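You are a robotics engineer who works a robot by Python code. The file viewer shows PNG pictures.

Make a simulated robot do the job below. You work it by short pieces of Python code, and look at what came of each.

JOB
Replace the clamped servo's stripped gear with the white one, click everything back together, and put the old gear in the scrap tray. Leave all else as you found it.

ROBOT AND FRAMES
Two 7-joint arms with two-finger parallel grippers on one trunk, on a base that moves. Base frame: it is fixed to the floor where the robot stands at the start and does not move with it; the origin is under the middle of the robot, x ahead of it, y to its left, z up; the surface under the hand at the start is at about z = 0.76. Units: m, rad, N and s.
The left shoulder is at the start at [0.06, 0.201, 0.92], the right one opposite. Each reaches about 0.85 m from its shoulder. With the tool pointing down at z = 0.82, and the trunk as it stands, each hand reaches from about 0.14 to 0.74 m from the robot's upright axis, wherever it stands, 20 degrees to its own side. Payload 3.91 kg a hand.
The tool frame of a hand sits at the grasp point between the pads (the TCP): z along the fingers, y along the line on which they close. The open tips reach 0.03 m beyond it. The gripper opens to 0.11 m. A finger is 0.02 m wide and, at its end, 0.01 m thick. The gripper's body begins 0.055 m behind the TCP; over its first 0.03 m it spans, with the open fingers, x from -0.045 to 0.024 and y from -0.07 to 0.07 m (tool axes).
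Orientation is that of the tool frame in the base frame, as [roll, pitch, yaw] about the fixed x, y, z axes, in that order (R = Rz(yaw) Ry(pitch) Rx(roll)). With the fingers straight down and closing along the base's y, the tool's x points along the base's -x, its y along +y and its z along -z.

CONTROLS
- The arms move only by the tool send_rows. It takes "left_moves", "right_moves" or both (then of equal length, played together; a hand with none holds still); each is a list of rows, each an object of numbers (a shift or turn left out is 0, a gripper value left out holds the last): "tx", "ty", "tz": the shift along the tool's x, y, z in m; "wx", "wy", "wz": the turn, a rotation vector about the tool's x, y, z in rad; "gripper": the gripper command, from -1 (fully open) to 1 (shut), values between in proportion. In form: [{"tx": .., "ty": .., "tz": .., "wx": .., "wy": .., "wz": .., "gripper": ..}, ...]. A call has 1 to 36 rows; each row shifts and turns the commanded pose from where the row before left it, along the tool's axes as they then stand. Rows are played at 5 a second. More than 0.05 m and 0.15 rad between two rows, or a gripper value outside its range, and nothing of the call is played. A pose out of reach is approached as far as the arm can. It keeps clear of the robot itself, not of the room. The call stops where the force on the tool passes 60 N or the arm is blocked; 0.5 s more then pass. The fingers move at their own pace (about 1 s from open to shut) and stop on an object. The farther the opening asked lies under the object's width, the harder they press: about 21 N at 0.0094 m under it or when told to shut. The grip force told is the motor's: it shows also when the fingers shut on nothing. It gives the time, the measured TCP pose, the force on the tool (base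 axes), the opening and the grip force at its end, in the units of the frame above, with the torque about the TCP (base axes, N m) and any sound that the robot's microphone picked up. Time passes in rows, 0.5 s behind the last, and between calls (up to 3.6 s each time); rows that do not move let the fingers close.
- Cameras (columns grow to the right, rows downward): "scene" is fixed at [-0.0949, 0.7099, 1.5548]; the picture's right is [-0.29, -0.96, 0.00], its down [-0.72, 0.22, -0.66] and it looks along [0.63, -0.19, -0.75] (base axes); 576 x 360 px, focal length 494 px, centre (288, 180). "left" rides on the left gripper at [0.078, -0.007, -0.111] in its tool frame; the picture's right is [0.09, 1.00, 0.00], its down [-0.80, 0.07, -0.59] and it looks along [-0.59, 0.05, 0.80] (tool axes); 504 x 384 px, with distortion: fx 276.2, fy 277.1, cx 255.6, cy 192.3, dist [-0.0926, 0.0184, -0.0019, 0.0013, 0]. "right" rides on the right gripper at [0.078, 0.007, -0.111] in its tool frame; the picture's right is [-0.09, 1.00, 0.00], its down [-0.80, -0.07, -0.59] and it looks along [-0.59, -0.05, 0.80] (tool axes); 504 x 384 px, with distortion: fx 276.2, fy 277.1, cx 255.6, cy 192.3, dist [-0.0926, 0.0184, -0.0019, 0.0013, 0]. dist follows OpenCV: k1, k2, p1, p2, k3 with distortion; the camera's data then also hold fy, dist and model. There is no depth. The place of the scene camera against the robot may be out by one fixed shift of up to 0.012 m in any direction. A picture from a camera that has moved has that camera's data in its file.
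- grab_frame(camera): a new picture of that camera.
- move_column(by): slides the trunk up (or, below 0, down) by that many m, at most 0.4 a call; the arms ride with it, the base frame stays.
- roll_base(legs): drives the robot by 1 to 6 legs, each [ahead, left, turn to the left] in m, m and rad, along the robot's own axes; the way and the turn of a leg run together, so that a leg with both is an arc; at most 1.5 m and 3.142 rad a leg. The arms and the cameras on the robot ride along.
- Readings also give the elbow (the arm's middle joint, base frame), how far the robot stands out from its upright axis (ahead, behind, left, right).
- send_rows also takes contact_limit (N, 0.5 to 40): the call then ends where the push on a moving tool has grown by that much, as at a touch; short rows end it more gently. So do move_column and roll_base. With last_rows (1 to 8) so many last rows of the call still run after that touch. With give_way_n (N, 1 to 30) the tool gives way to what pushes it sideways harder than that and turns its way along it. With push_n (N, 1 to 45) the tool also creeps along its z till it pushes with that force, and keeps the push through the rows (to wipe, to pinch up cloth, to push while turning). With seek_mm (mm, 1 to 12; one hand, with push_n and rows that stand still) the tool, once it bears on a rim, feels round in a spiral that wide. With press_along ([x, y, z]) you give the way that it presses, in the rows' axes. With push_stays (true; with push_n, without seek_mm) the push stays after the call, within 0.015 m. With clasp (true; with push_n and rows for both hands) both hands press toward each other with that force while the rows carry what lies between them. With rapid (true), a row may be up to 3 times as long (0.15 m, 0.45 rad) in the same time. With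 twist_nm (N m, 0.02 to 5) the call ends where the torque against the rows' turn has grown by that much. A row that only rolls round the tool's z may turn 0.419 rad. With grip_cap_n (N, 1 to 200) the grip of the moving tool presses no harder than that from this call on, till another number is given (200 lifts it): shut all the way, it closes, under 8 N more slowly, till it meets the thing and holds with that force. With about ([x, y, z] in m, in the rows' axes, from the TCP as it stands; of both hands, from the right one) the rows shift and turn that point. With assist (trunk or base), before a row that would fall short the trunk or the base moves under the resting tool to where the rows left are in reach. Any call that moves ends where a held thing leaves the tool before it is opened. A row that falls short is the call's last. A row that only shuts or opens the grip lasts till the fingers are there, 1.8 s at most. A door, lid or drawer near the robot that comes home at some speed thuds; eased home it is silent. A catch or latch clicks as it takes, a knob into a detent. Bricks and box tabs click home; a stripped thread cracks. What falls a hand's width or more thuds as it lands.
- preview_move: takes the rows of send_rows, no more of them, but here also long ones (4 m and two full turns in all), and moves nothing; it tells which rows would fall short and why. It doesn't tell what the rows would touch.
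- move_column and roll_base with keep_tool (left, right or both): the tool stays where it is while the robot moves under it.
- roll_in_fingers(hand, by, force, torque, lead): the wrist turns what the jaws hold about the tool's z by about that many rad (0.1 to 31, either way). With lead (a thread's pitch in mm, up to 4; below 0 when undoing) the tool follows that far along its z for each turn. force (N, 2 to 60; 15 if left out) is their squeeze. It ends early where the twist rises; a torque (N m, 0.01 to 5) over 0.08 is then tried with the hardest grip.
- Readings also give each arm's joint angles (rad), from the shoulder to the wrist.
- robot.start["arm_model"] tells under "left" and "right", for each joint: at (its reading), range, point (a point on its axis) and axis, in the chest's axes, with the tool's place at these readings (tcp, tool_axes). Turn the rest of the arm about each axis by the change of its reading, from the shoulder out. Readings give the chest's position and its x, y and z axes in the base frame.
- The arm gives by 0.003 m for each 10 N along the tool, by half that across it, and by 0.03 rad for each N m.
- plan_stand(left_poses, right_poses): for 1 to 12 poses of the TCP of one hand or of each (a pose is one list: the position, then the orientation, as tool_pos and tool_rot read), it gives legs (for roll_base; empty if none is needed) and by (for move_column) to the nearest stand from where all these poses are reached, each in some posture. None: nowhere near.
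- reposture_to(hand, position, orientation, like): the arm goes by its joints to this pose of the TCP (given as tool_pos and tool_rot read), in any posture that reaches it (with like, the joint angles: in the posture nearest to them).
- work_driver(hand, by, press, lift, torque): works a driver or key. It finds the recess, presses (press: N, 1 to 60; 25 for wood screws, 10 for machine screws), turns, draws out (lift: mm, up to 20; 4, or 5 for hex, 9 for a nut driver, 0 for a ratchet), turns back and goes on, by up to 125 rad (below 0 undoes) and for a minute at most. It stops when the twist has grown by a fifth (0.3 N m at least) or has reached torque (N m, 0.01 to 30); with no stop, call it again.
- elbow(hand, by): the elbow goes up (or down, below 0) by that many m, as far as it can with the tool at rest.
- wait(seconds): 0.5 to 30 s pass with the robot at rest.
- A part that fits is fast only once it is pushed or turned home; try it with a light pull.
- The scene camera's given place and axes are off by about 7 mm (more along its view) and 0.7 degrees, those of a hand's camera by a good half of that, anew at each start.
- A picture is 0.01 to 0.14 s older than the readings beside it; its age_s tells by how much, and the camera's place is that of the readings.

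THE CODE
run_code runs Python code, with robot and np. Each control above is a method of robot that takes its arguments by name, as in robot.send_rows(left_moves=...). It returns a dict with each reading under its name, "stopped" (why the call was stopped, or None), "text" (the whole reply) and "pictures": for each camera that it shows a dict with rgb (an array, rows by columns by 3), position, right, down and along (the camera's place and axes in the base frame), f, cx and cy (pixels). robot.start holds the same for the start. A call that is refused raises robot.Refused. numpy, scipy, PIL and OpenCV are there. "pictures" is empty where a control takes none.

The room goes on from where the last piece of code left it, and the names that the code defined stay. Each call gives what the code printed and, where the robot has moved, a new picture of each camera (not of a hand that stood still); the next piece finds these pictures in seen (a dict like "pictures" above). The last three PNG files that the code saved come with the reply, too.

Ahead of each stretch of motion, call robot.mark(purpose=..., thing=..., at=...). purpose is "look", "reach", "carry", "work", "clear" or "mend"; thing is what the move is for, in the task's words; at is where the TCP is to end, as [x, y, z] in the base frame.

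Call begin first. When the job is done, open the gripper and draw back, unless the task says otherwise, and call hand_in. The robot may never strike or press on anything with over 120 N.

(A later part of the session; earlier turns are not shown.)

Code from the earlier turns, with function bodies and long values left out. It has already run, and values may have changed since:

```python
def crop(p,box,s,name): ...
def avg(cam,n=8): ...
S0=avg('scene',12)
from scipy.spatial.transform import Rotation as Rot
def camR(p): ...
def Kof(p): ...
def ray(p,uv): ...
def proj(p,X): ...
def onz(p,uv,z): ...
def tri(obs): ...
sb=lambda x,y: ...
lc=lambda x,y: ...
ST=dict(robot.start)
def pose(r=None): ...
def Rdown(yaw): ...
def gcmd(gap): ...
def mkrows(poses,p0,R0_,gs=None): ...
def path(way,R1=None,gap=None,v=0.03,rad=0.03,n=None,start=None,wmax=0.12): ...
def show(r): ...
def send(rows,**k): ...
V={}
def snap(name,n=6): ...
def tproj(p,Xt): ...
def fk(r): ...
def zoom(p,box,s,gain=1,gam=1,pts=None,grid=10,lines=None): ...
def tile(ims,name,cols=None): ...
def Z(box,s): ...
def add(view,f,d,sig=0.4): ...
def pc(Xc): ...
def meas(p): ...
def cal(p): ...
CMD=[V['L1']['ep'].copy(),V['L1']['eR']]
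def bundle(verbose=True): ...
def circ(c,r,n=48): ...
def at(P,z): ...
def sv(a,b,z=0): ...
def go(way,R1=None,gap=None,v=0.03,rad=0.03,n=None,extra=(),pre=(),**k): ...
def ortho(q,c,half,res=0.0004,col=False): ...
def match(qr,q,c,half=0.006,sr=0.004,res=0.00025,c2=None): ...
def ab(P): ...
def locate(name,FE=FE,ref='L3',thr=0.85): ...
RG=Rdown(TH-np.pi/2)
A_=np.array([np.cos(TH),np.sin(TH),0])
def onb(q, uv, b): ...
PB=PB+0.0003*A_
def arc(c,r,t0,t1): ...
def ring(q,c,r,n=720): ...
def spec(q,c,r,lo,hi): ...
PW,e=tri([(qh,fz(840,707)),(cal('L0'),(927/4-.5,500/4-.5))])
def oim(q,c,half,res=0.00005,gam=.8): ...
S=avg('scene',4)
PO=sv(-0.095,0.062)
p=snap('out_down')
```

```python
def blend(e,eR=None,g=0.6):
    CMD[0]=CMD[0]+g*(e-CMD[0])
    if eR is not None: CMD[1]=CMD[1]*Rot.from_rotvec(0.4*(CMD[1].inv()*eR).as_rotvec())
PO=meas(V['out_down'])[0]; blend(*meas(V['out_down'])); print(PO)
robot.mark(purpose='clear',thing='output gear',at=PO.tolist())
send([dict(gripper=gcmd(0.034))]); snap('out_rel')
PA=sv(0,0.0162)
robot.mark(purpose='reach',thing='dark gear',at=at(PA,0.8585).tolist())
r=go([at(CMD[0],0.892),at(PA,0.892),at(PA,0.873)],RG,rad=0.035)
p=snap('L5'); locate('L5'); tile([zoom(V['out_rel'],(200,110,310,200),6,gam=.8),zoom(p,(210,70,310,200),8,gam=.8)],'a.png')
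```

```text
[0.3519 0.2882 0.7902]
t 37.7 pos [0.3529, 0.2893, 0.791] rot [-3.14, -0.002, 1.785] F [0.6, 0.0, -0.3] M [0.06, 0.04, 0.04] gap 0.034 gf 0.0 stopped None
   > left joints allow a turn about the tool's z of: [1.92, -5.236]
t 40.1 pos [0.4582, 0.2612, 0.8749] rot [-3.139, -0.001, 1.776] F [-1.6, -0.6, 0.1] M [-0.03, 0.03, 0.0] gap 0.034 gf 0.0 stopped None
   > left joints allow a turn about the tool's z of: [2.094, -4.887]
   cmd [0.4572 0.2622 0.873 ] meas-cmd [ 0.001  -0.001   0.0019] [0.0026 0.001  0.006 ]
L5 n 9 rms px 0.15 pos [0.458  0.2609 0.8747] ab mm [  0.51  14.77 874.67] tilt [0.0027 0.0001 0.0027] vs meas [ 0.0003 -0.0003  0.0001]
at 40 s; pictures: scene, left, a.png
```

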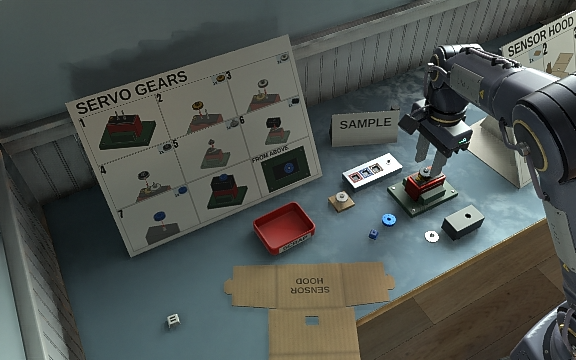

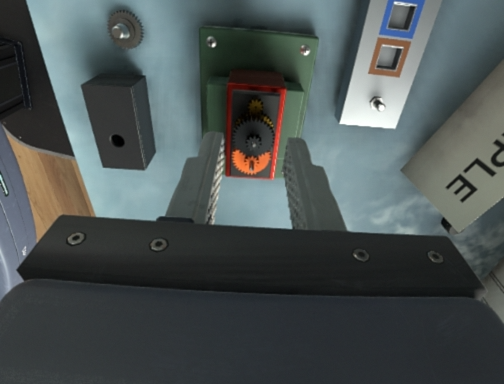

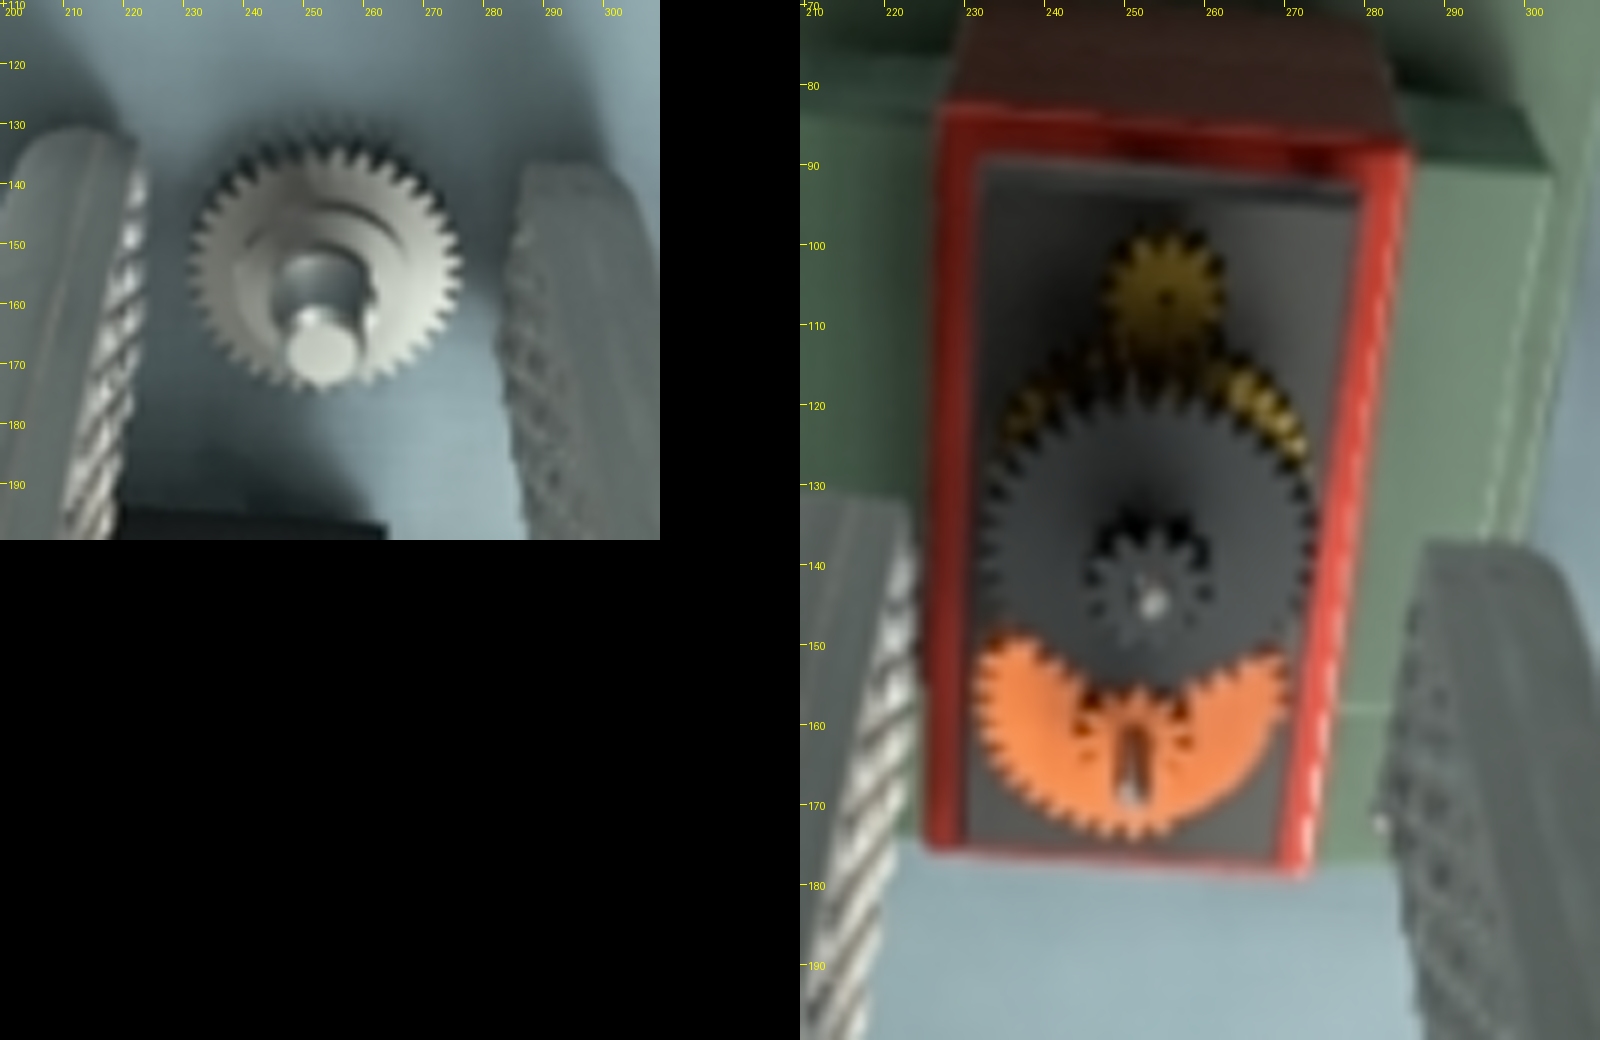

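```python
blend(V['L5']['ep'],V['L5']['eR'],0.75)
r=go([at(PA,0.8582)],RG,n=4)
p=snap('dark_pre'); e,_=locate('dark_pre'); zoom(p,(200,70,310,210),8,gam=.8).save('a.png')
```

```text
t 41.2 pos [0.4572, 0.2619, 0.8567] rot [-3.139, 0.0, 1.779] F [1.0, 0.4, -1.3] M [0.04, 0.02, 0.04] gap 0.034 gf 0.1 stopped None
   > left joints allow a turn about the tool's z of: [2.094, -4.887]
   cmd [0.4572 0.2622 0.8582] meas-cmd [ 0.     -0.0003 -0.0015] [0.0026 0.     0.003 ]
dark_pre n 9 rms px 0.13 pos [0.457  0.2618 0.8579] ab mm [ -0.29  15.8  857.9 ] tilt [ 0.0023 -0.0002  0.0026] vs meas [0.0001 0.     0.0008]
at 41 s; pictures: scene, left, a.png
```

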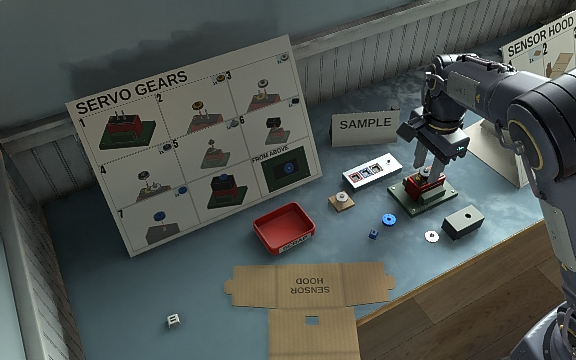

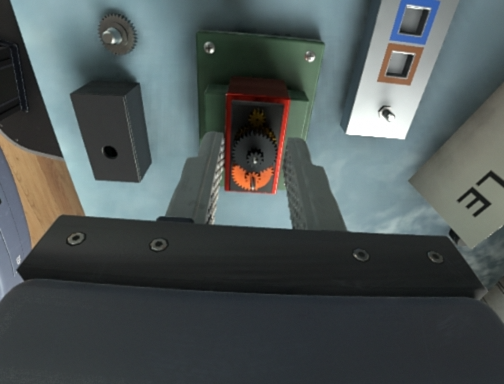

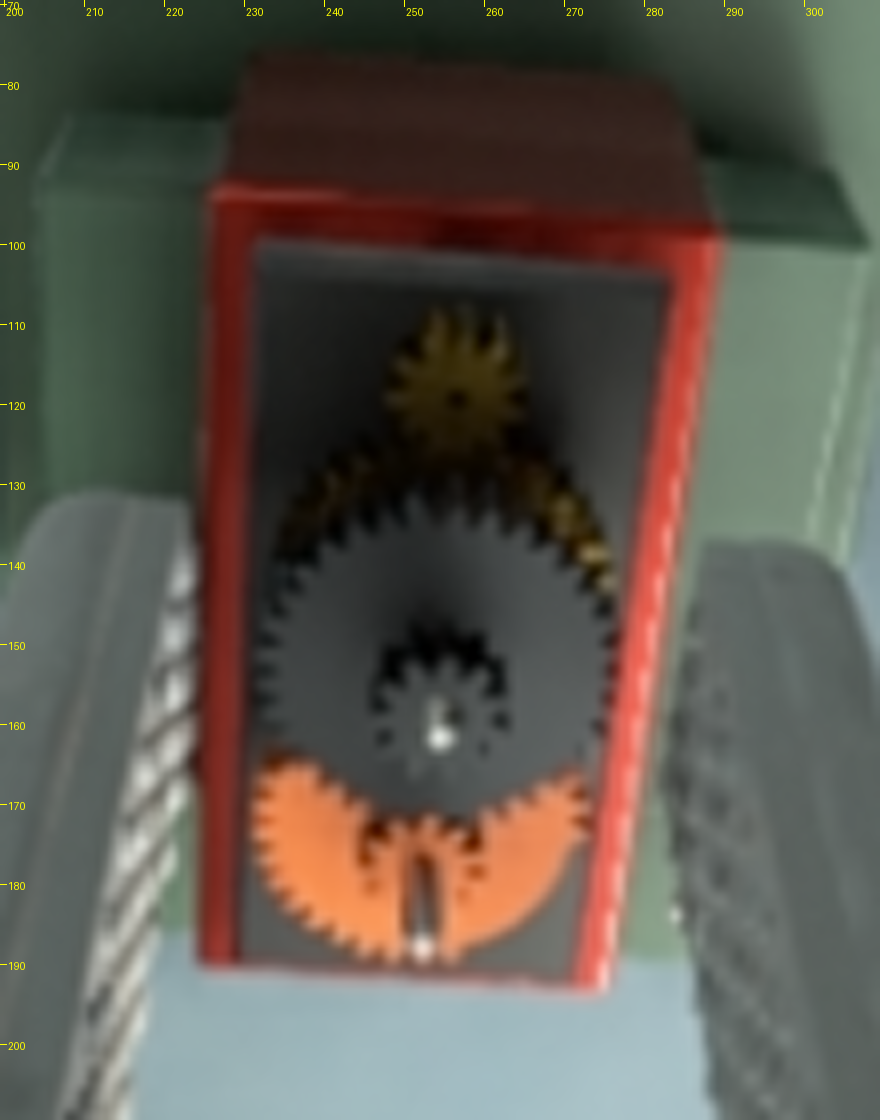

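```python
send([dict(gripper=1.0)])
p=snap('dark_grip'); locate('dark_grip')
assert 0.020<ST['left_finger_gap']<0.026
robot.mark(purpose='work',thing='dark gear',at=at(PA,0.882).tolist())
r=go([at(PA,0.882)],n=8,contact_limit=20)
p=snap('dark_up'); locate('dark_up'); tile([zoom(V[n],(210,70,300,200),8,gam=.7) for n in ['dark_grip','dark_up']],'a.png')
S=avg('scene',4); zoom(S,(380,120,480,230),9).save('b.png')
```

```text
t 42.0 pos [0.4578, 0.2609, 0.8579] rot [-3.138, 0.002, 1.779] F [-1.5, -0.6, 0.7] M [0.0, 0.02, -0.01] gap 0.0218 gf 21.1 stopped None
   > left joints allow a turn about the tool's z of: [2.094, -4.887]
dark_grip n 9 rms px 0.17 pos [0.4576 0.2623 0.8583] ab mm [  0.42  16.2  858.3 ] tilt [ 0.0039 -0.0015  0.002 ] vs meas [0.0002 0.0006 0.0002]
t 44.0 pos [0.4578, 0.2622, 0.8825] rot [-3.14, 0.0, 1.776] F [0.0, 0.2, -1.1] M [0.02, -0.01, 0.0] gap 0.0218 gf 21.0 stopped None
   > left joints allow a turn about the tool's z of: [1.92, -4.887]
   cmd [0.4572 0.2622 0.882 ] meas-cmd [ 0.0006 -0.      0.0005] [0.0016 0.     0.006 ]
dark_up n 9 rms px 0.15 pos [0.4574 0.2621 0.8821] ab mm [  0.23  15.99 882.11] tilt [0.0016 0.0003 0.0026] vs meas [-0.     -0.0004  0.0001]
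at 44 s; pictures: scene, left, a.png, b.png
```

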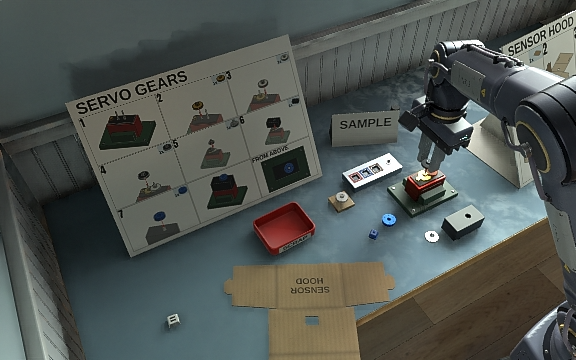

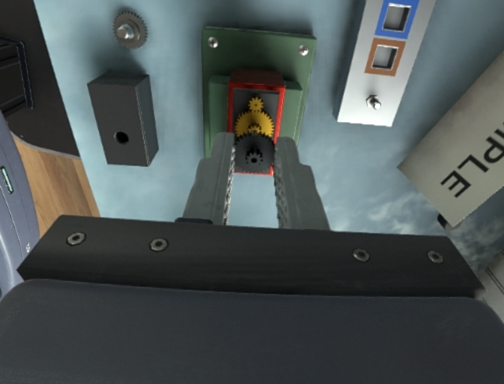

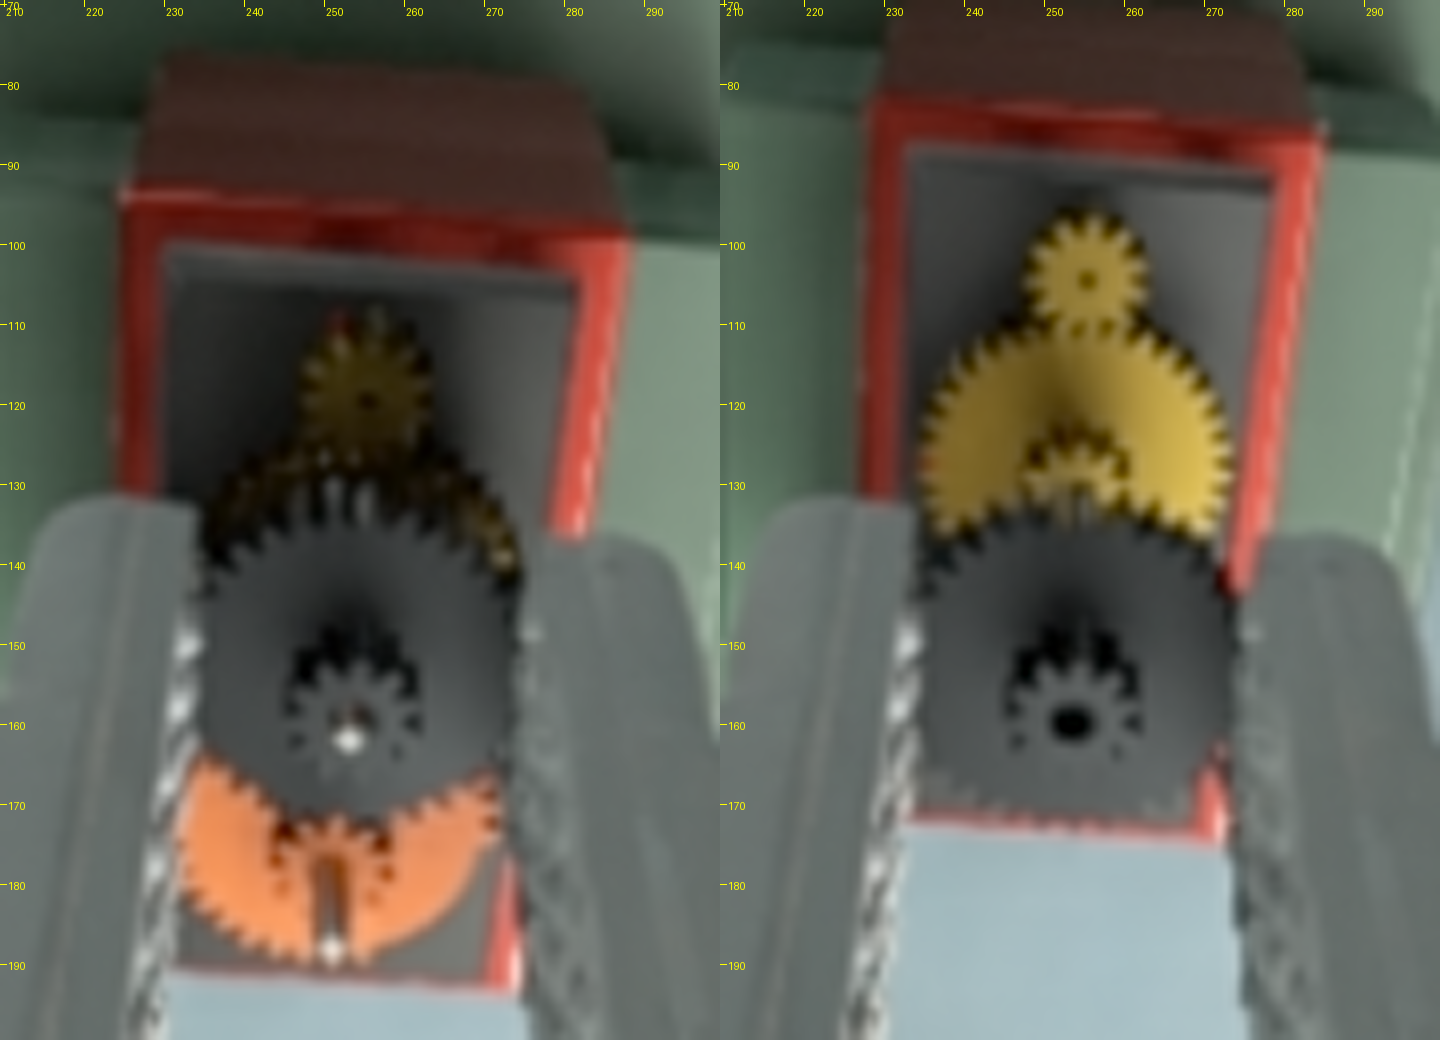

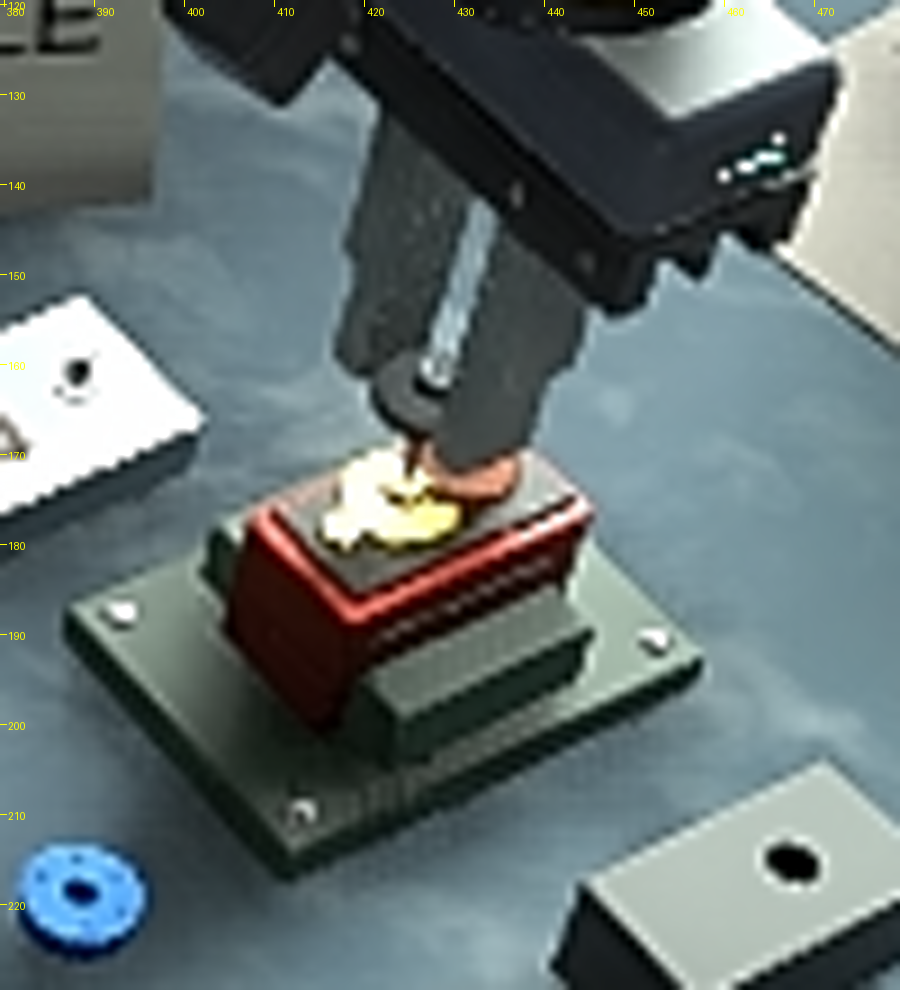

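```python
PD=sv(-0.095,0.103)
robot.mark(purpose='carry',thing='dark gear',at=at(PD,0.79).tolist())
r=go([at(PD,0.886),at(PD,0.797)],RG,rad=0.05)
r=go([at(PD,0.785)],n=8,contact_limit=2.5)
p=snap('dark_down'); zoom(p,(200,110,310,200),8,gam=.8).save('a.png')
```

```text
t 46.1 pos [0.3451, 0.3288, 0.7959] rot [-3.14, 0.002, 1.778] F [-0.6, 0.4, -0.1] M [0.02, 0.01, 0.01] gap 0.0218 gf 21.1 stopped None
   > left joints allow a turn about the tool's z of: [1.745, -5.411]
   cmd [0.3461 0.3272 0.797 ] meas-cmd [-0.001   0.0016 -0.0011] [ 0.0016 -0.002   0.004 ]
t 47.7 pos [0.346, 0.3287, 0.7908] rot [-3.137, 0.002, 1.777] F [-0.1, -0.3, 0.3] M [0.04, -0.01, -0.02] gap 0.0218 gf 21.2 stopped stopped in row 6 (left hand): the force on the tool changed by as much as was asked; the commanded pose now lies on the row's line, as far along as the tool got
   > left joints allow a turn about the tool's z of: [1.745, -5.411]
   > stopped in row 6 (left hand): the force on the tool changed by as much as was asked; the commanded pose now lies on the row's line, as far along as the tool got
   cmd [0.3461 0.3272 0.7908] meas-cmd [-0.0001  0.0015  0.    ] [ 0.0046 -0.002   0.005 ]
at 48 s; pictures: scene, left, a.png
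```

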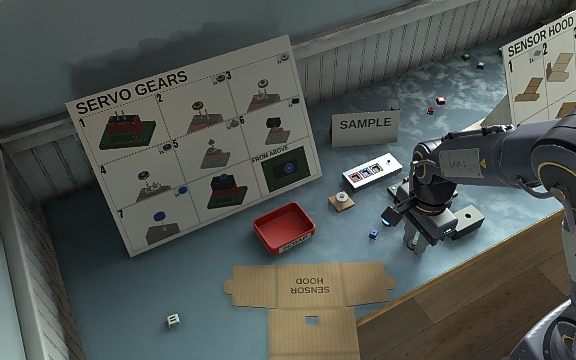

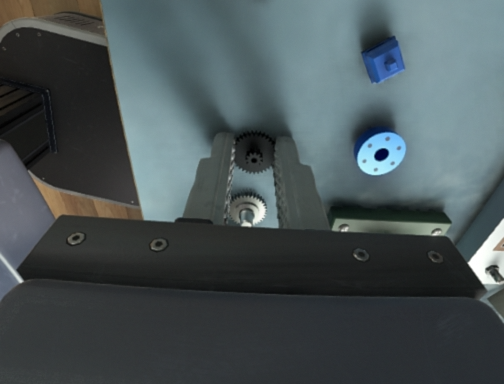

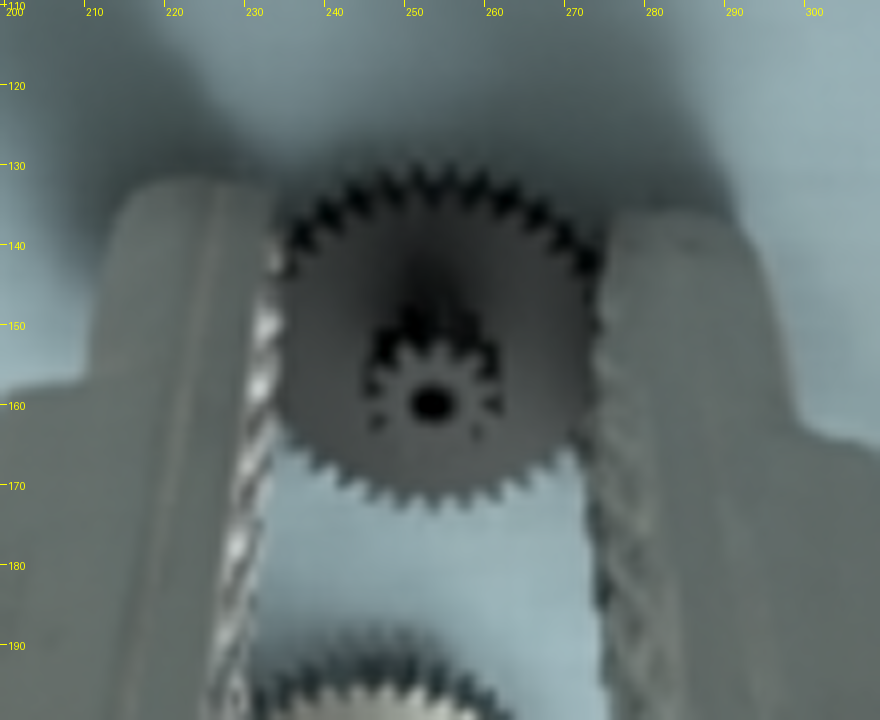

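```python
PD=meas(V['dark_down'])[0]; blend(*meas(V['dark_down']),g=0.3); print(PD)
robot.mark(purpose='clear',thing='dark gear',at=PD.tolist())
send([dict(gripper=gcmd(0.034))]); snap('dark_rel')
robot.mark(purpose='reach',thing='stripped gear',at=at(PB,0.853).tolist())
r=go([at(CMD[0],0.892),at(PB,0.892),at(PB,0.870)],RG,rad=0.035)
p=snap('L6'); locate('L6'); tile([zoom(V['dark_rel'],(200,110,310,200),6,gam=.8),zoom(p,(210,45,310,175),8,gam=.8)],'a.png')
```

```text
[0.3463 0.3291 0.791 ]
t 48.5 pos [0.3462, 0.3286, 0.791] rot [3.137, 0.007, 1.777] F [-0.4, 0.0, -0.7] M [0.01, -0.04, 0.0] gap 0.0339 gf 0.1 stopped None
   > left joints allow a turn about the tool's z of: [1.745, -5.411]
t 51.1 pos [0.4605, 0.2469, 0.871] rot [3.138, 0.007, 1.777] F [-0.3, -0.3, -0.1] M [-0.04, 0.0, 0.0] gap 0.0339 gf 0.1 stopped None
   > left joints allow a turn about the tool's z of: [2.094, -4.887]
   cmd [0.4606 0.2464 0.87  ] meas-cmd [-0.0001  0.0005  0.001 ] [-0.0036 -0.007   0.005 ]
L6 n 8 rms px 0.13 pos [0.4614 0.2465 0.8707] ab mm [  0.81  -0.04 870.71] tilt [-0.0024 -0.0052  0.0029] vs meas [ 0.     -0.0004 -0.0004]
at 51 s; pictures: scene, left, a.png
```

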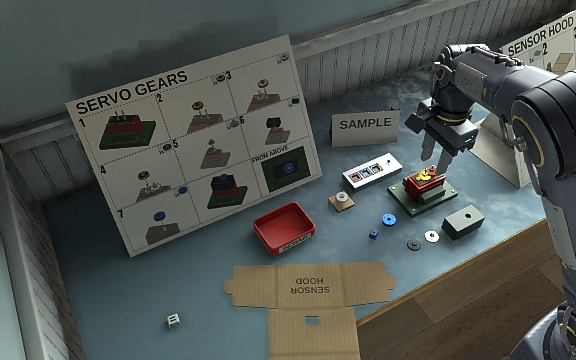

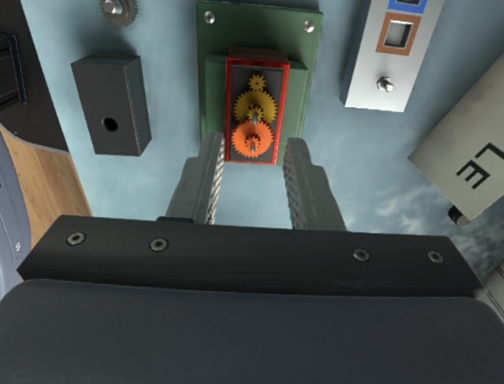

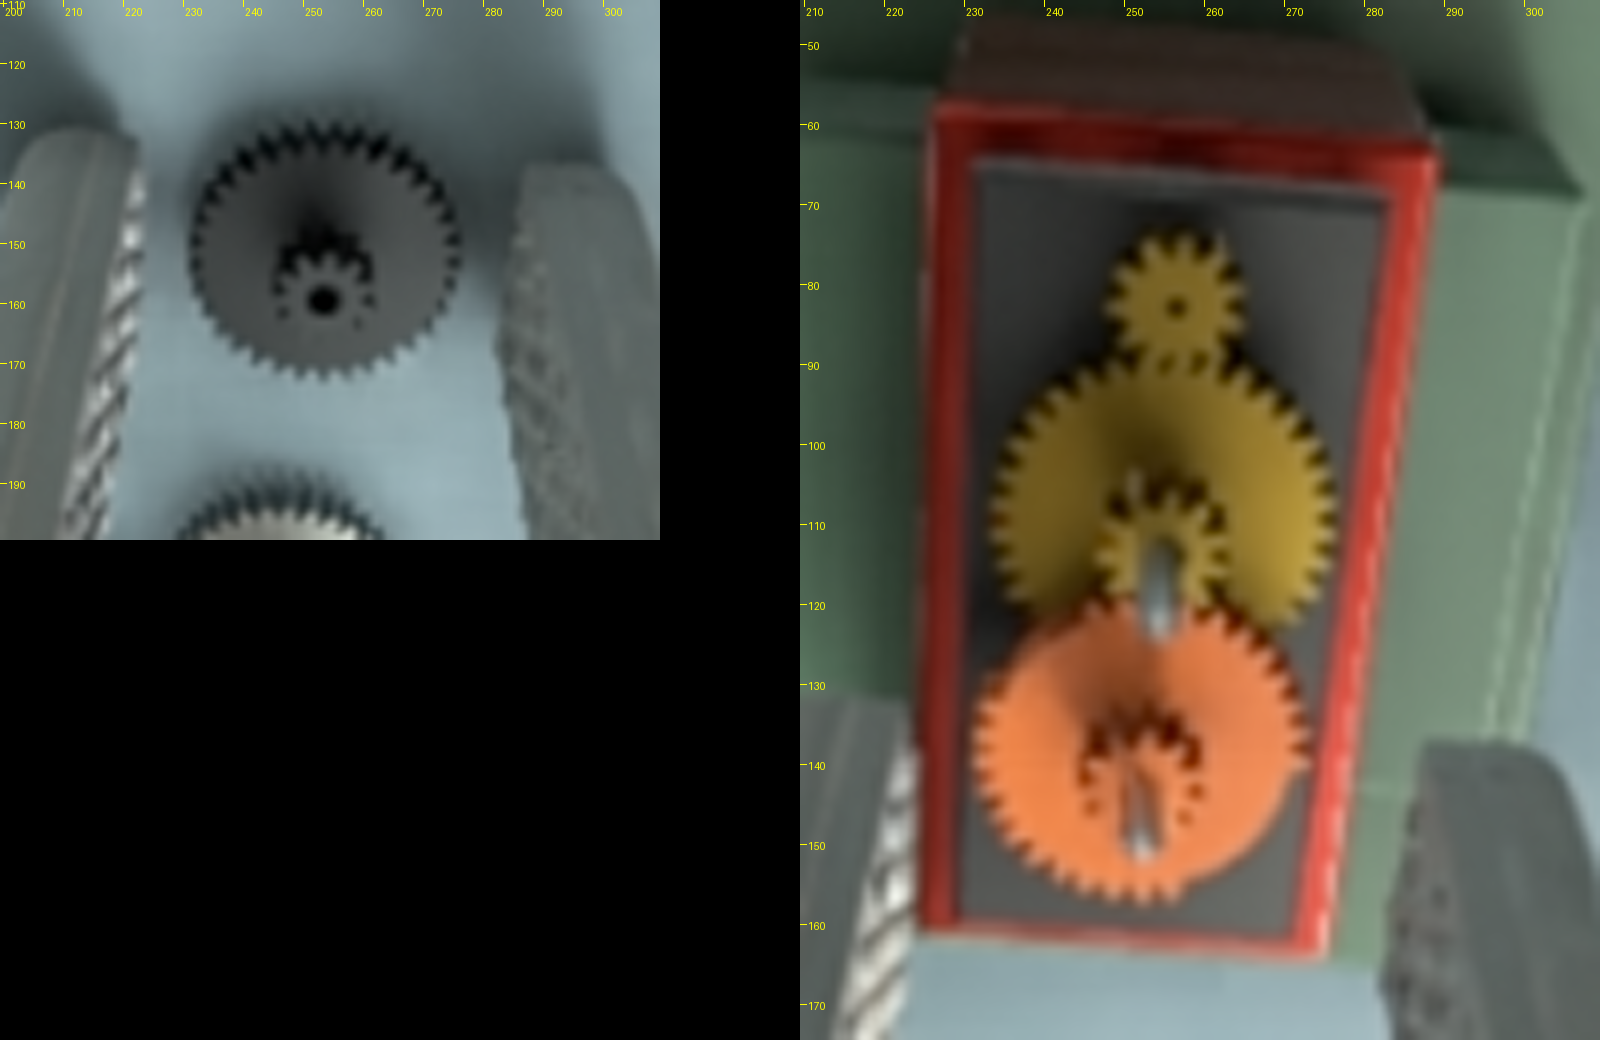

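```python
blend(V['L6']['ep'],V['L6']['eR'],0.6)
r=go([at(PB,0.8528)],RG,n=4)
p=snap('old_pre'); e,_=locate('old_pre')
assert abs(ab(e)[0])<0.0012 and abs(ab(e)[1])<0.002 and abs(e[2]-0.8528)<0.001
send([dict(gripper=1.0)])
p=snap('old_grip'); locate('old_grip')
assert 0.019<ST['left_finger_gap']<0.026
robot.mark(purpose='work',thing='stripped gear',at=at(PB,0.882).tolist())
r=go([at(PB,0.882)],n=9,contact_limit=20)
p=snap('old_up'); locate('old_up'); tile([zoom(V[n],(215,65,295,190),7,gam=.8) for n in ['old_pre','old_grip','old_up']],'a.png')
q0=cal('L0')
for a,b in [((910,228),(852,610)),((1185,190),(738,675)),((1168,385),(685,605)),((928,420),(795,548))]: print(tri([(q0,np.array(a)/3),(S0,np.array(b)/2.7)]),onz(q0,np.array(a)/3,0.79))
```

```text
t 52.2 pos [0.4589, 0.2477, 0.8522] rot [3.137, 0.001, 1.784] F [-0.4, -0.4, 0.2] M [0.0, 0.01, 0.0] gap 0.0339 gf 0.2 stopped None
   > left joints allow a turn about the tool's z of: [2.094, -4.887]
   cmd [0.4606 0.2464 0.8528] meas-cmd [-0.0017  0.0013 -0.0006] [-0.0046 -0.001  -0.002 ]
old_pre n 7 rms px 0.14 pos [0.4603 0.2477 0.8522] ab mm [  0.02   1.3  852.17] tilt [-0.004  -0.0016 -0.0031] vs meas [0.0003 0.0001 0.0002]
t 53.0 pos [0.4586, 0.2476, 0.8524] rot [3.137, 0.001, 1.784] F [0.9, 0.1, 0.1] M [0.01, -0.04, 0.01] gap 0.022 gf 21.2 stopped None
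   > left joints allow a turn about the tool's z of: [2.094, -4.887]
old_grip n 7 rms px 0.14 pos [0.46   0.2475 0.8524] ab mm [ -0.31   1.21 852.35] tilt [-0.0035 -0.0018 -0.0036] vs meas [0.0003 0.     0.0003]
t 55.2 pos [0.4615, 0.2454, 0.8815] rot [3.137, 0.003, 1.784] F [0.3, -0.2, 0.2] M [-0.04, 0.05, -0.01] gap 0.022 gf 21.3 stopped None
   > left joints allow a turn about the tool's z of: [2.094, -4.887]
   cmd [0.4606 0.2464 0.882 ] meas-cmd [ 0.0009 -0.001  -0.0005] [-0.0046 -0.003  -0.002 ]
old_up n 8 rms px 0.1 pos [0.4608 0.2461 0.8822] ab mm [  0.2   -0.29 882.15] tilt [-0.0044 -0.002  -0.0031] vs meas [-0.0003  0.0002  0.0004]
(array([0.4238, 0.4967, 0.7854]), [0.0008, 0.0008]) [0.4221 0.4952 0.79  ]
(array([0.3993, 0.5899, 0.7826]), [0.002, 0.002]) [0.3998 0.5877 0.79  ]
(array([0.4704, 0.6099, 0.7811]), [0.0036, 0.0036]) [0.4704 0.6072 0.79  ]
(array([0.498 , 0.5177, 0.7776]), [0.0019, 0.0019]) [0.4939 0.5155 0.79  ]
at 55 s; pictures: scene, left, a.png
```

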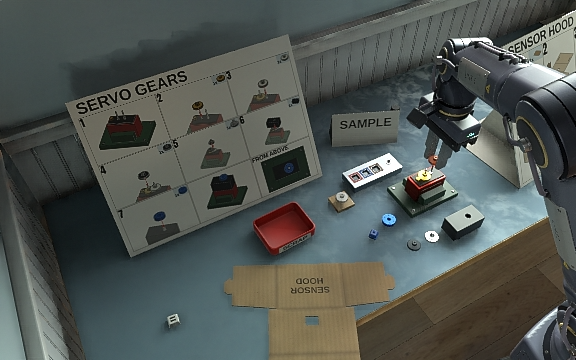

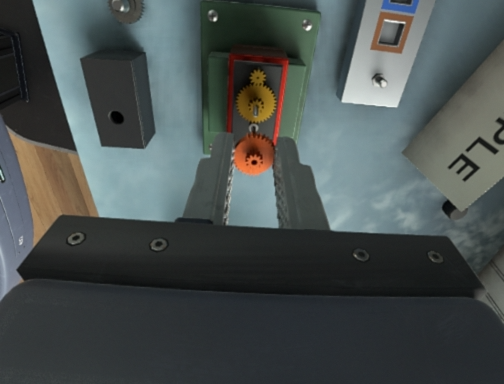

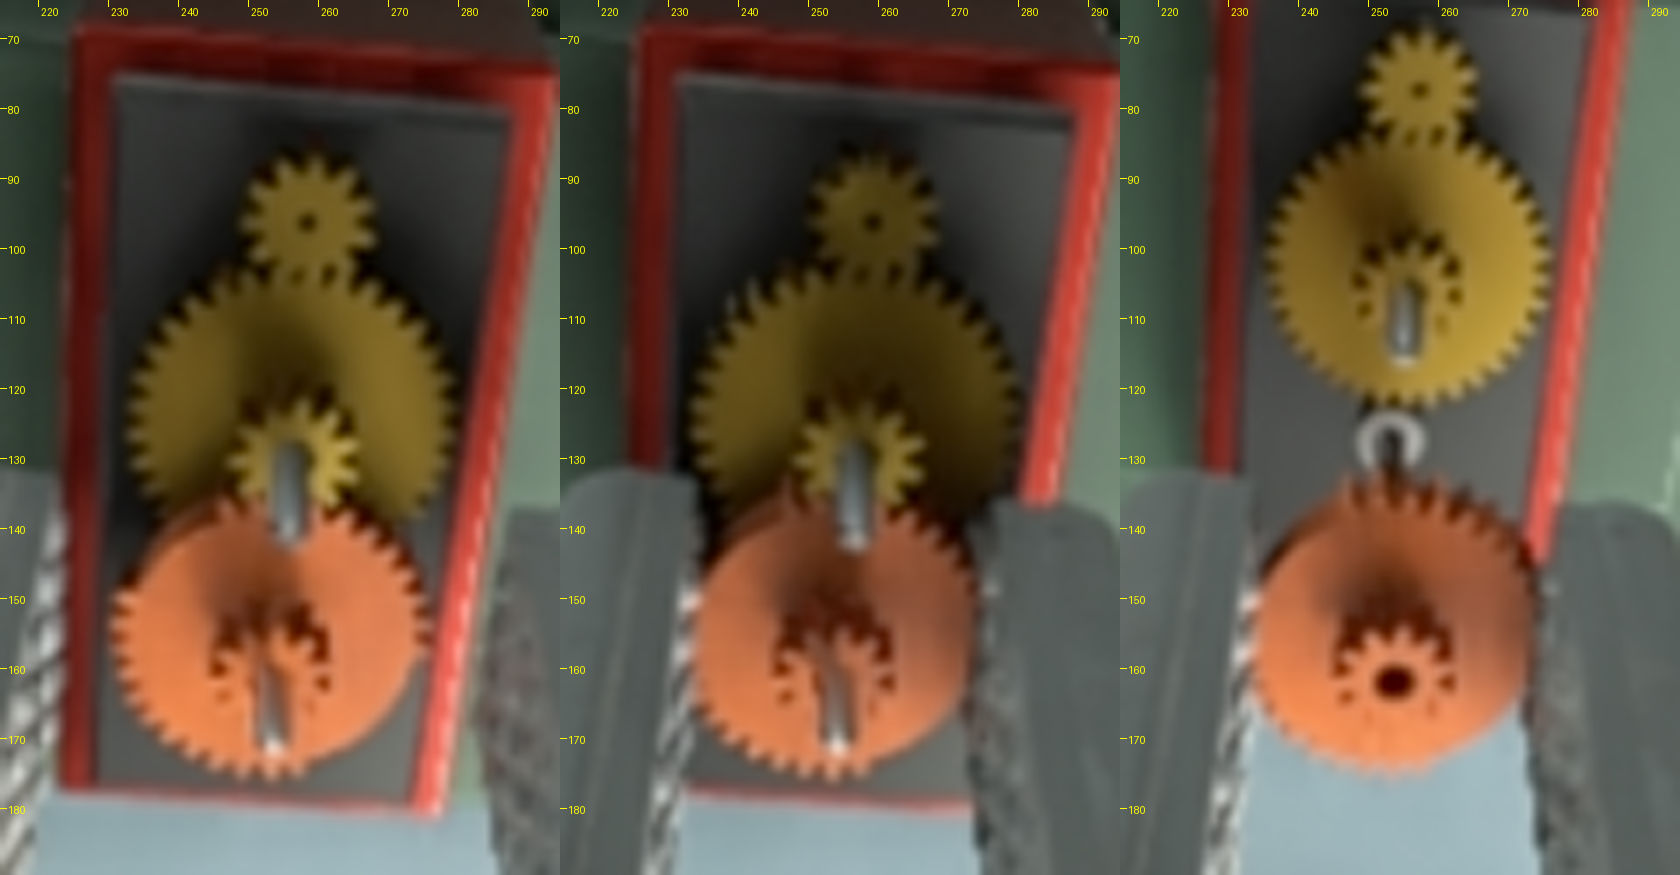

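```python
BR=onz(cal('L0'),(720/3,520/3),0.761); print('BR',ab(BR),ab(onz(S0,np.array((870,477))/2.7,0.761)))
TR=onb(S0,np.array((778,93))/2.7,ab(onz(S0,np.array((870,477))/2.7,0.761))[1]); print('TR',ab(TR))
print('edge',ab(onb(cal('L0'),(728/3,678/3),ab(BR)[1])))
BL=onz(S0,np.array((355,695))/2.7,0.761);print('BL',ab(BL),'TL',ab(onb(S0,np.array((176,280))/2.7,ab(BL)[1])))
PT=np.array([0.447,0.545,0]); print('tray',ab(PT),'white',ab(PW))
rows=path([at(PT,0.89),at(PT,0.803)],RG,v=0.04,rad=0.06,start=tuple(CMD)); print(len(rows),robot.preview_move(left_moves=rows)['text'])
```

```text
BR [0.1433 0.1628 0.761 ] [0.1368 0.1628 0.761 ]
TR [0.288  0.1628 1.0243]
edge [0.1813 0.1628 0.8278]
BL [0.1372 0.5828 0.761 ] TL [0.198  0.5828 1.0886]
tray [0.0493 0.2948 0.    ] white [0.0594 0.1677 0.7863]
13 every row is in reach
at 55 s; pictures: scene
```

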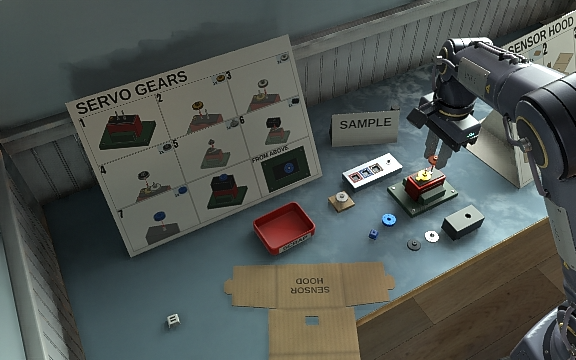

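```python
robot.mark(purpose='carry',thing='stripped gear',at=at(PT,0.795).tolist())
r=go([at(PT,0.888),at(PT,0.825)],RG,v=0.04,rad=0.06)
p=snap('tray1'); q=cal(p); zoom(p,(100,0,400,240),4,pts=proj(q,[at(PT,0.763)]+[at(PT,0.787)+A_*s for s in (-0.035,0.035)])).save('a.png')
```

```text
t 58.1 pos [0.4458, 0.5451, 0.8252] rot [3.138, -0.003, 1.783] F [0.9, 0.7, 0.3] M [0.01, 0.0, -0.03] gap 0.022 gf 21.0 stopped None
   > left joints allow a turn about the tool's z of: [1.222, -5.585]
   cmd [0.447 0.545 0.825] meas-cmd [-0.0012  0.0001  0.0002] [-0.0036  0.003  -0.001 ]
at 58 s; pictures: scene, left, a.png
```

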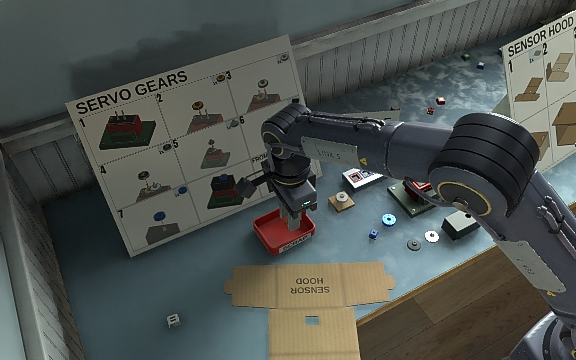

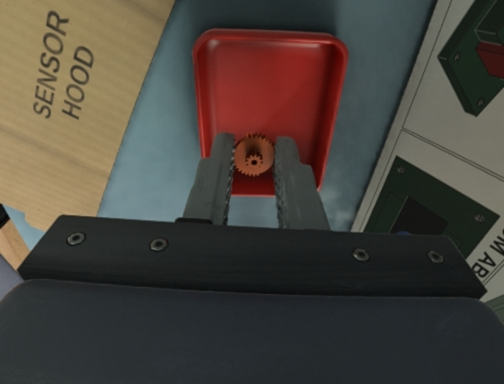

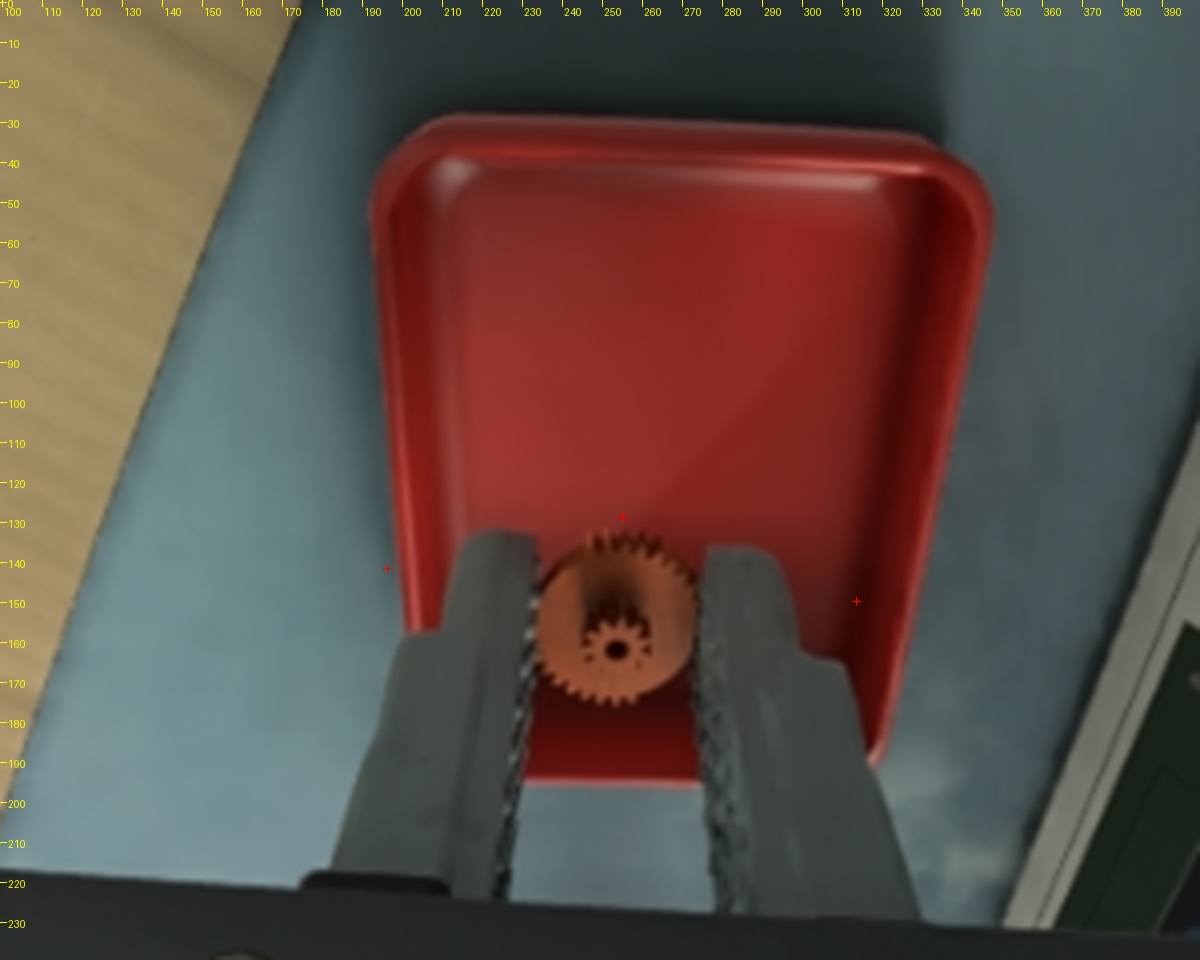

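```python
PT=PT+0.006*A_
robot.mark(purpose='carry',thing='stripped gear',at=at(PT,0.794).tolist())
r=go([at(PT,0.793)],n=8,contact_limit=3)
robot.mark(purpose='clear',thing='stripped gear',at=CMD[0].tolist())
send([dict(gripper=gcmd(0.031))]); snap('tray2')
robot.mark(purpose='reach',thing='white gear',at=at(PW,0.807).tolist())
r=go([at(CMD[0],0.85),at(PW,0.85),at(PW,0.826)],RG,rad=0.025)
p=snap('W1'); tile([zoom(V['tray2'],(170,100,340,220),4,gam=.8),zoom(p,(200,80,310,190),8,pts=proj(cal(p),[PW]))],'a.png')
```

```text
t 60.5 pos [0.4519, 0.5457, 0.7944] rot [3.138, -0.003, 1.783] F [-0.3, -0.4, 1.8] M [0.0, -0.01, -0.03] gap 0.022 gf 20.9 stopped stopped in row 8 (left hand): the force on the tool changed by as much as was asked; the commanded pose now lies on the row's line, as far along as the tool got
   > left joints allow a turn about the tool's z of: [1.222, -5.585]
   > stopped in row 8 (left hand): the force on the tool changed by as much as was asked; the commanded pose now lies on the row's line, as far along as the tool got
   cmd [0.4526 0.5462 0.7945] meas-cmd [-0.0007 -0.0005 -0.0001] [-0.0036  0.003  -0.001 ]
t 61.3 pos [0.4514, 0.5459, 0.7943] rot [3.14, -0.001, 1.783] F [0.1, 0.7, 1.1] M [0.0, 0.04, 0.02] gap 0.0308 gf 0.0 stopped None
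   > left joints allow a turn about the tool's z of: [1.222, -5.585]
t 63.6 pos [0.4834, 0.4236, 0.8234] rot [3.14, -0.001, 1.783] F [0.1, 0.5, 0.2] M [-0.03, 0.03, -0.04] gap 0.0308 gf 0.0 stopped None
   > left joints allow a turn about the tool's z of: [1.571, -5.236]
   cmd [0.4835 0.4228 0.826 ] meas-cmd [-0.0001  0.0008 -0.0026] [-0.0016  0.001  -0.001 ]
at 64 s; pictures: scene, left, a.png
```

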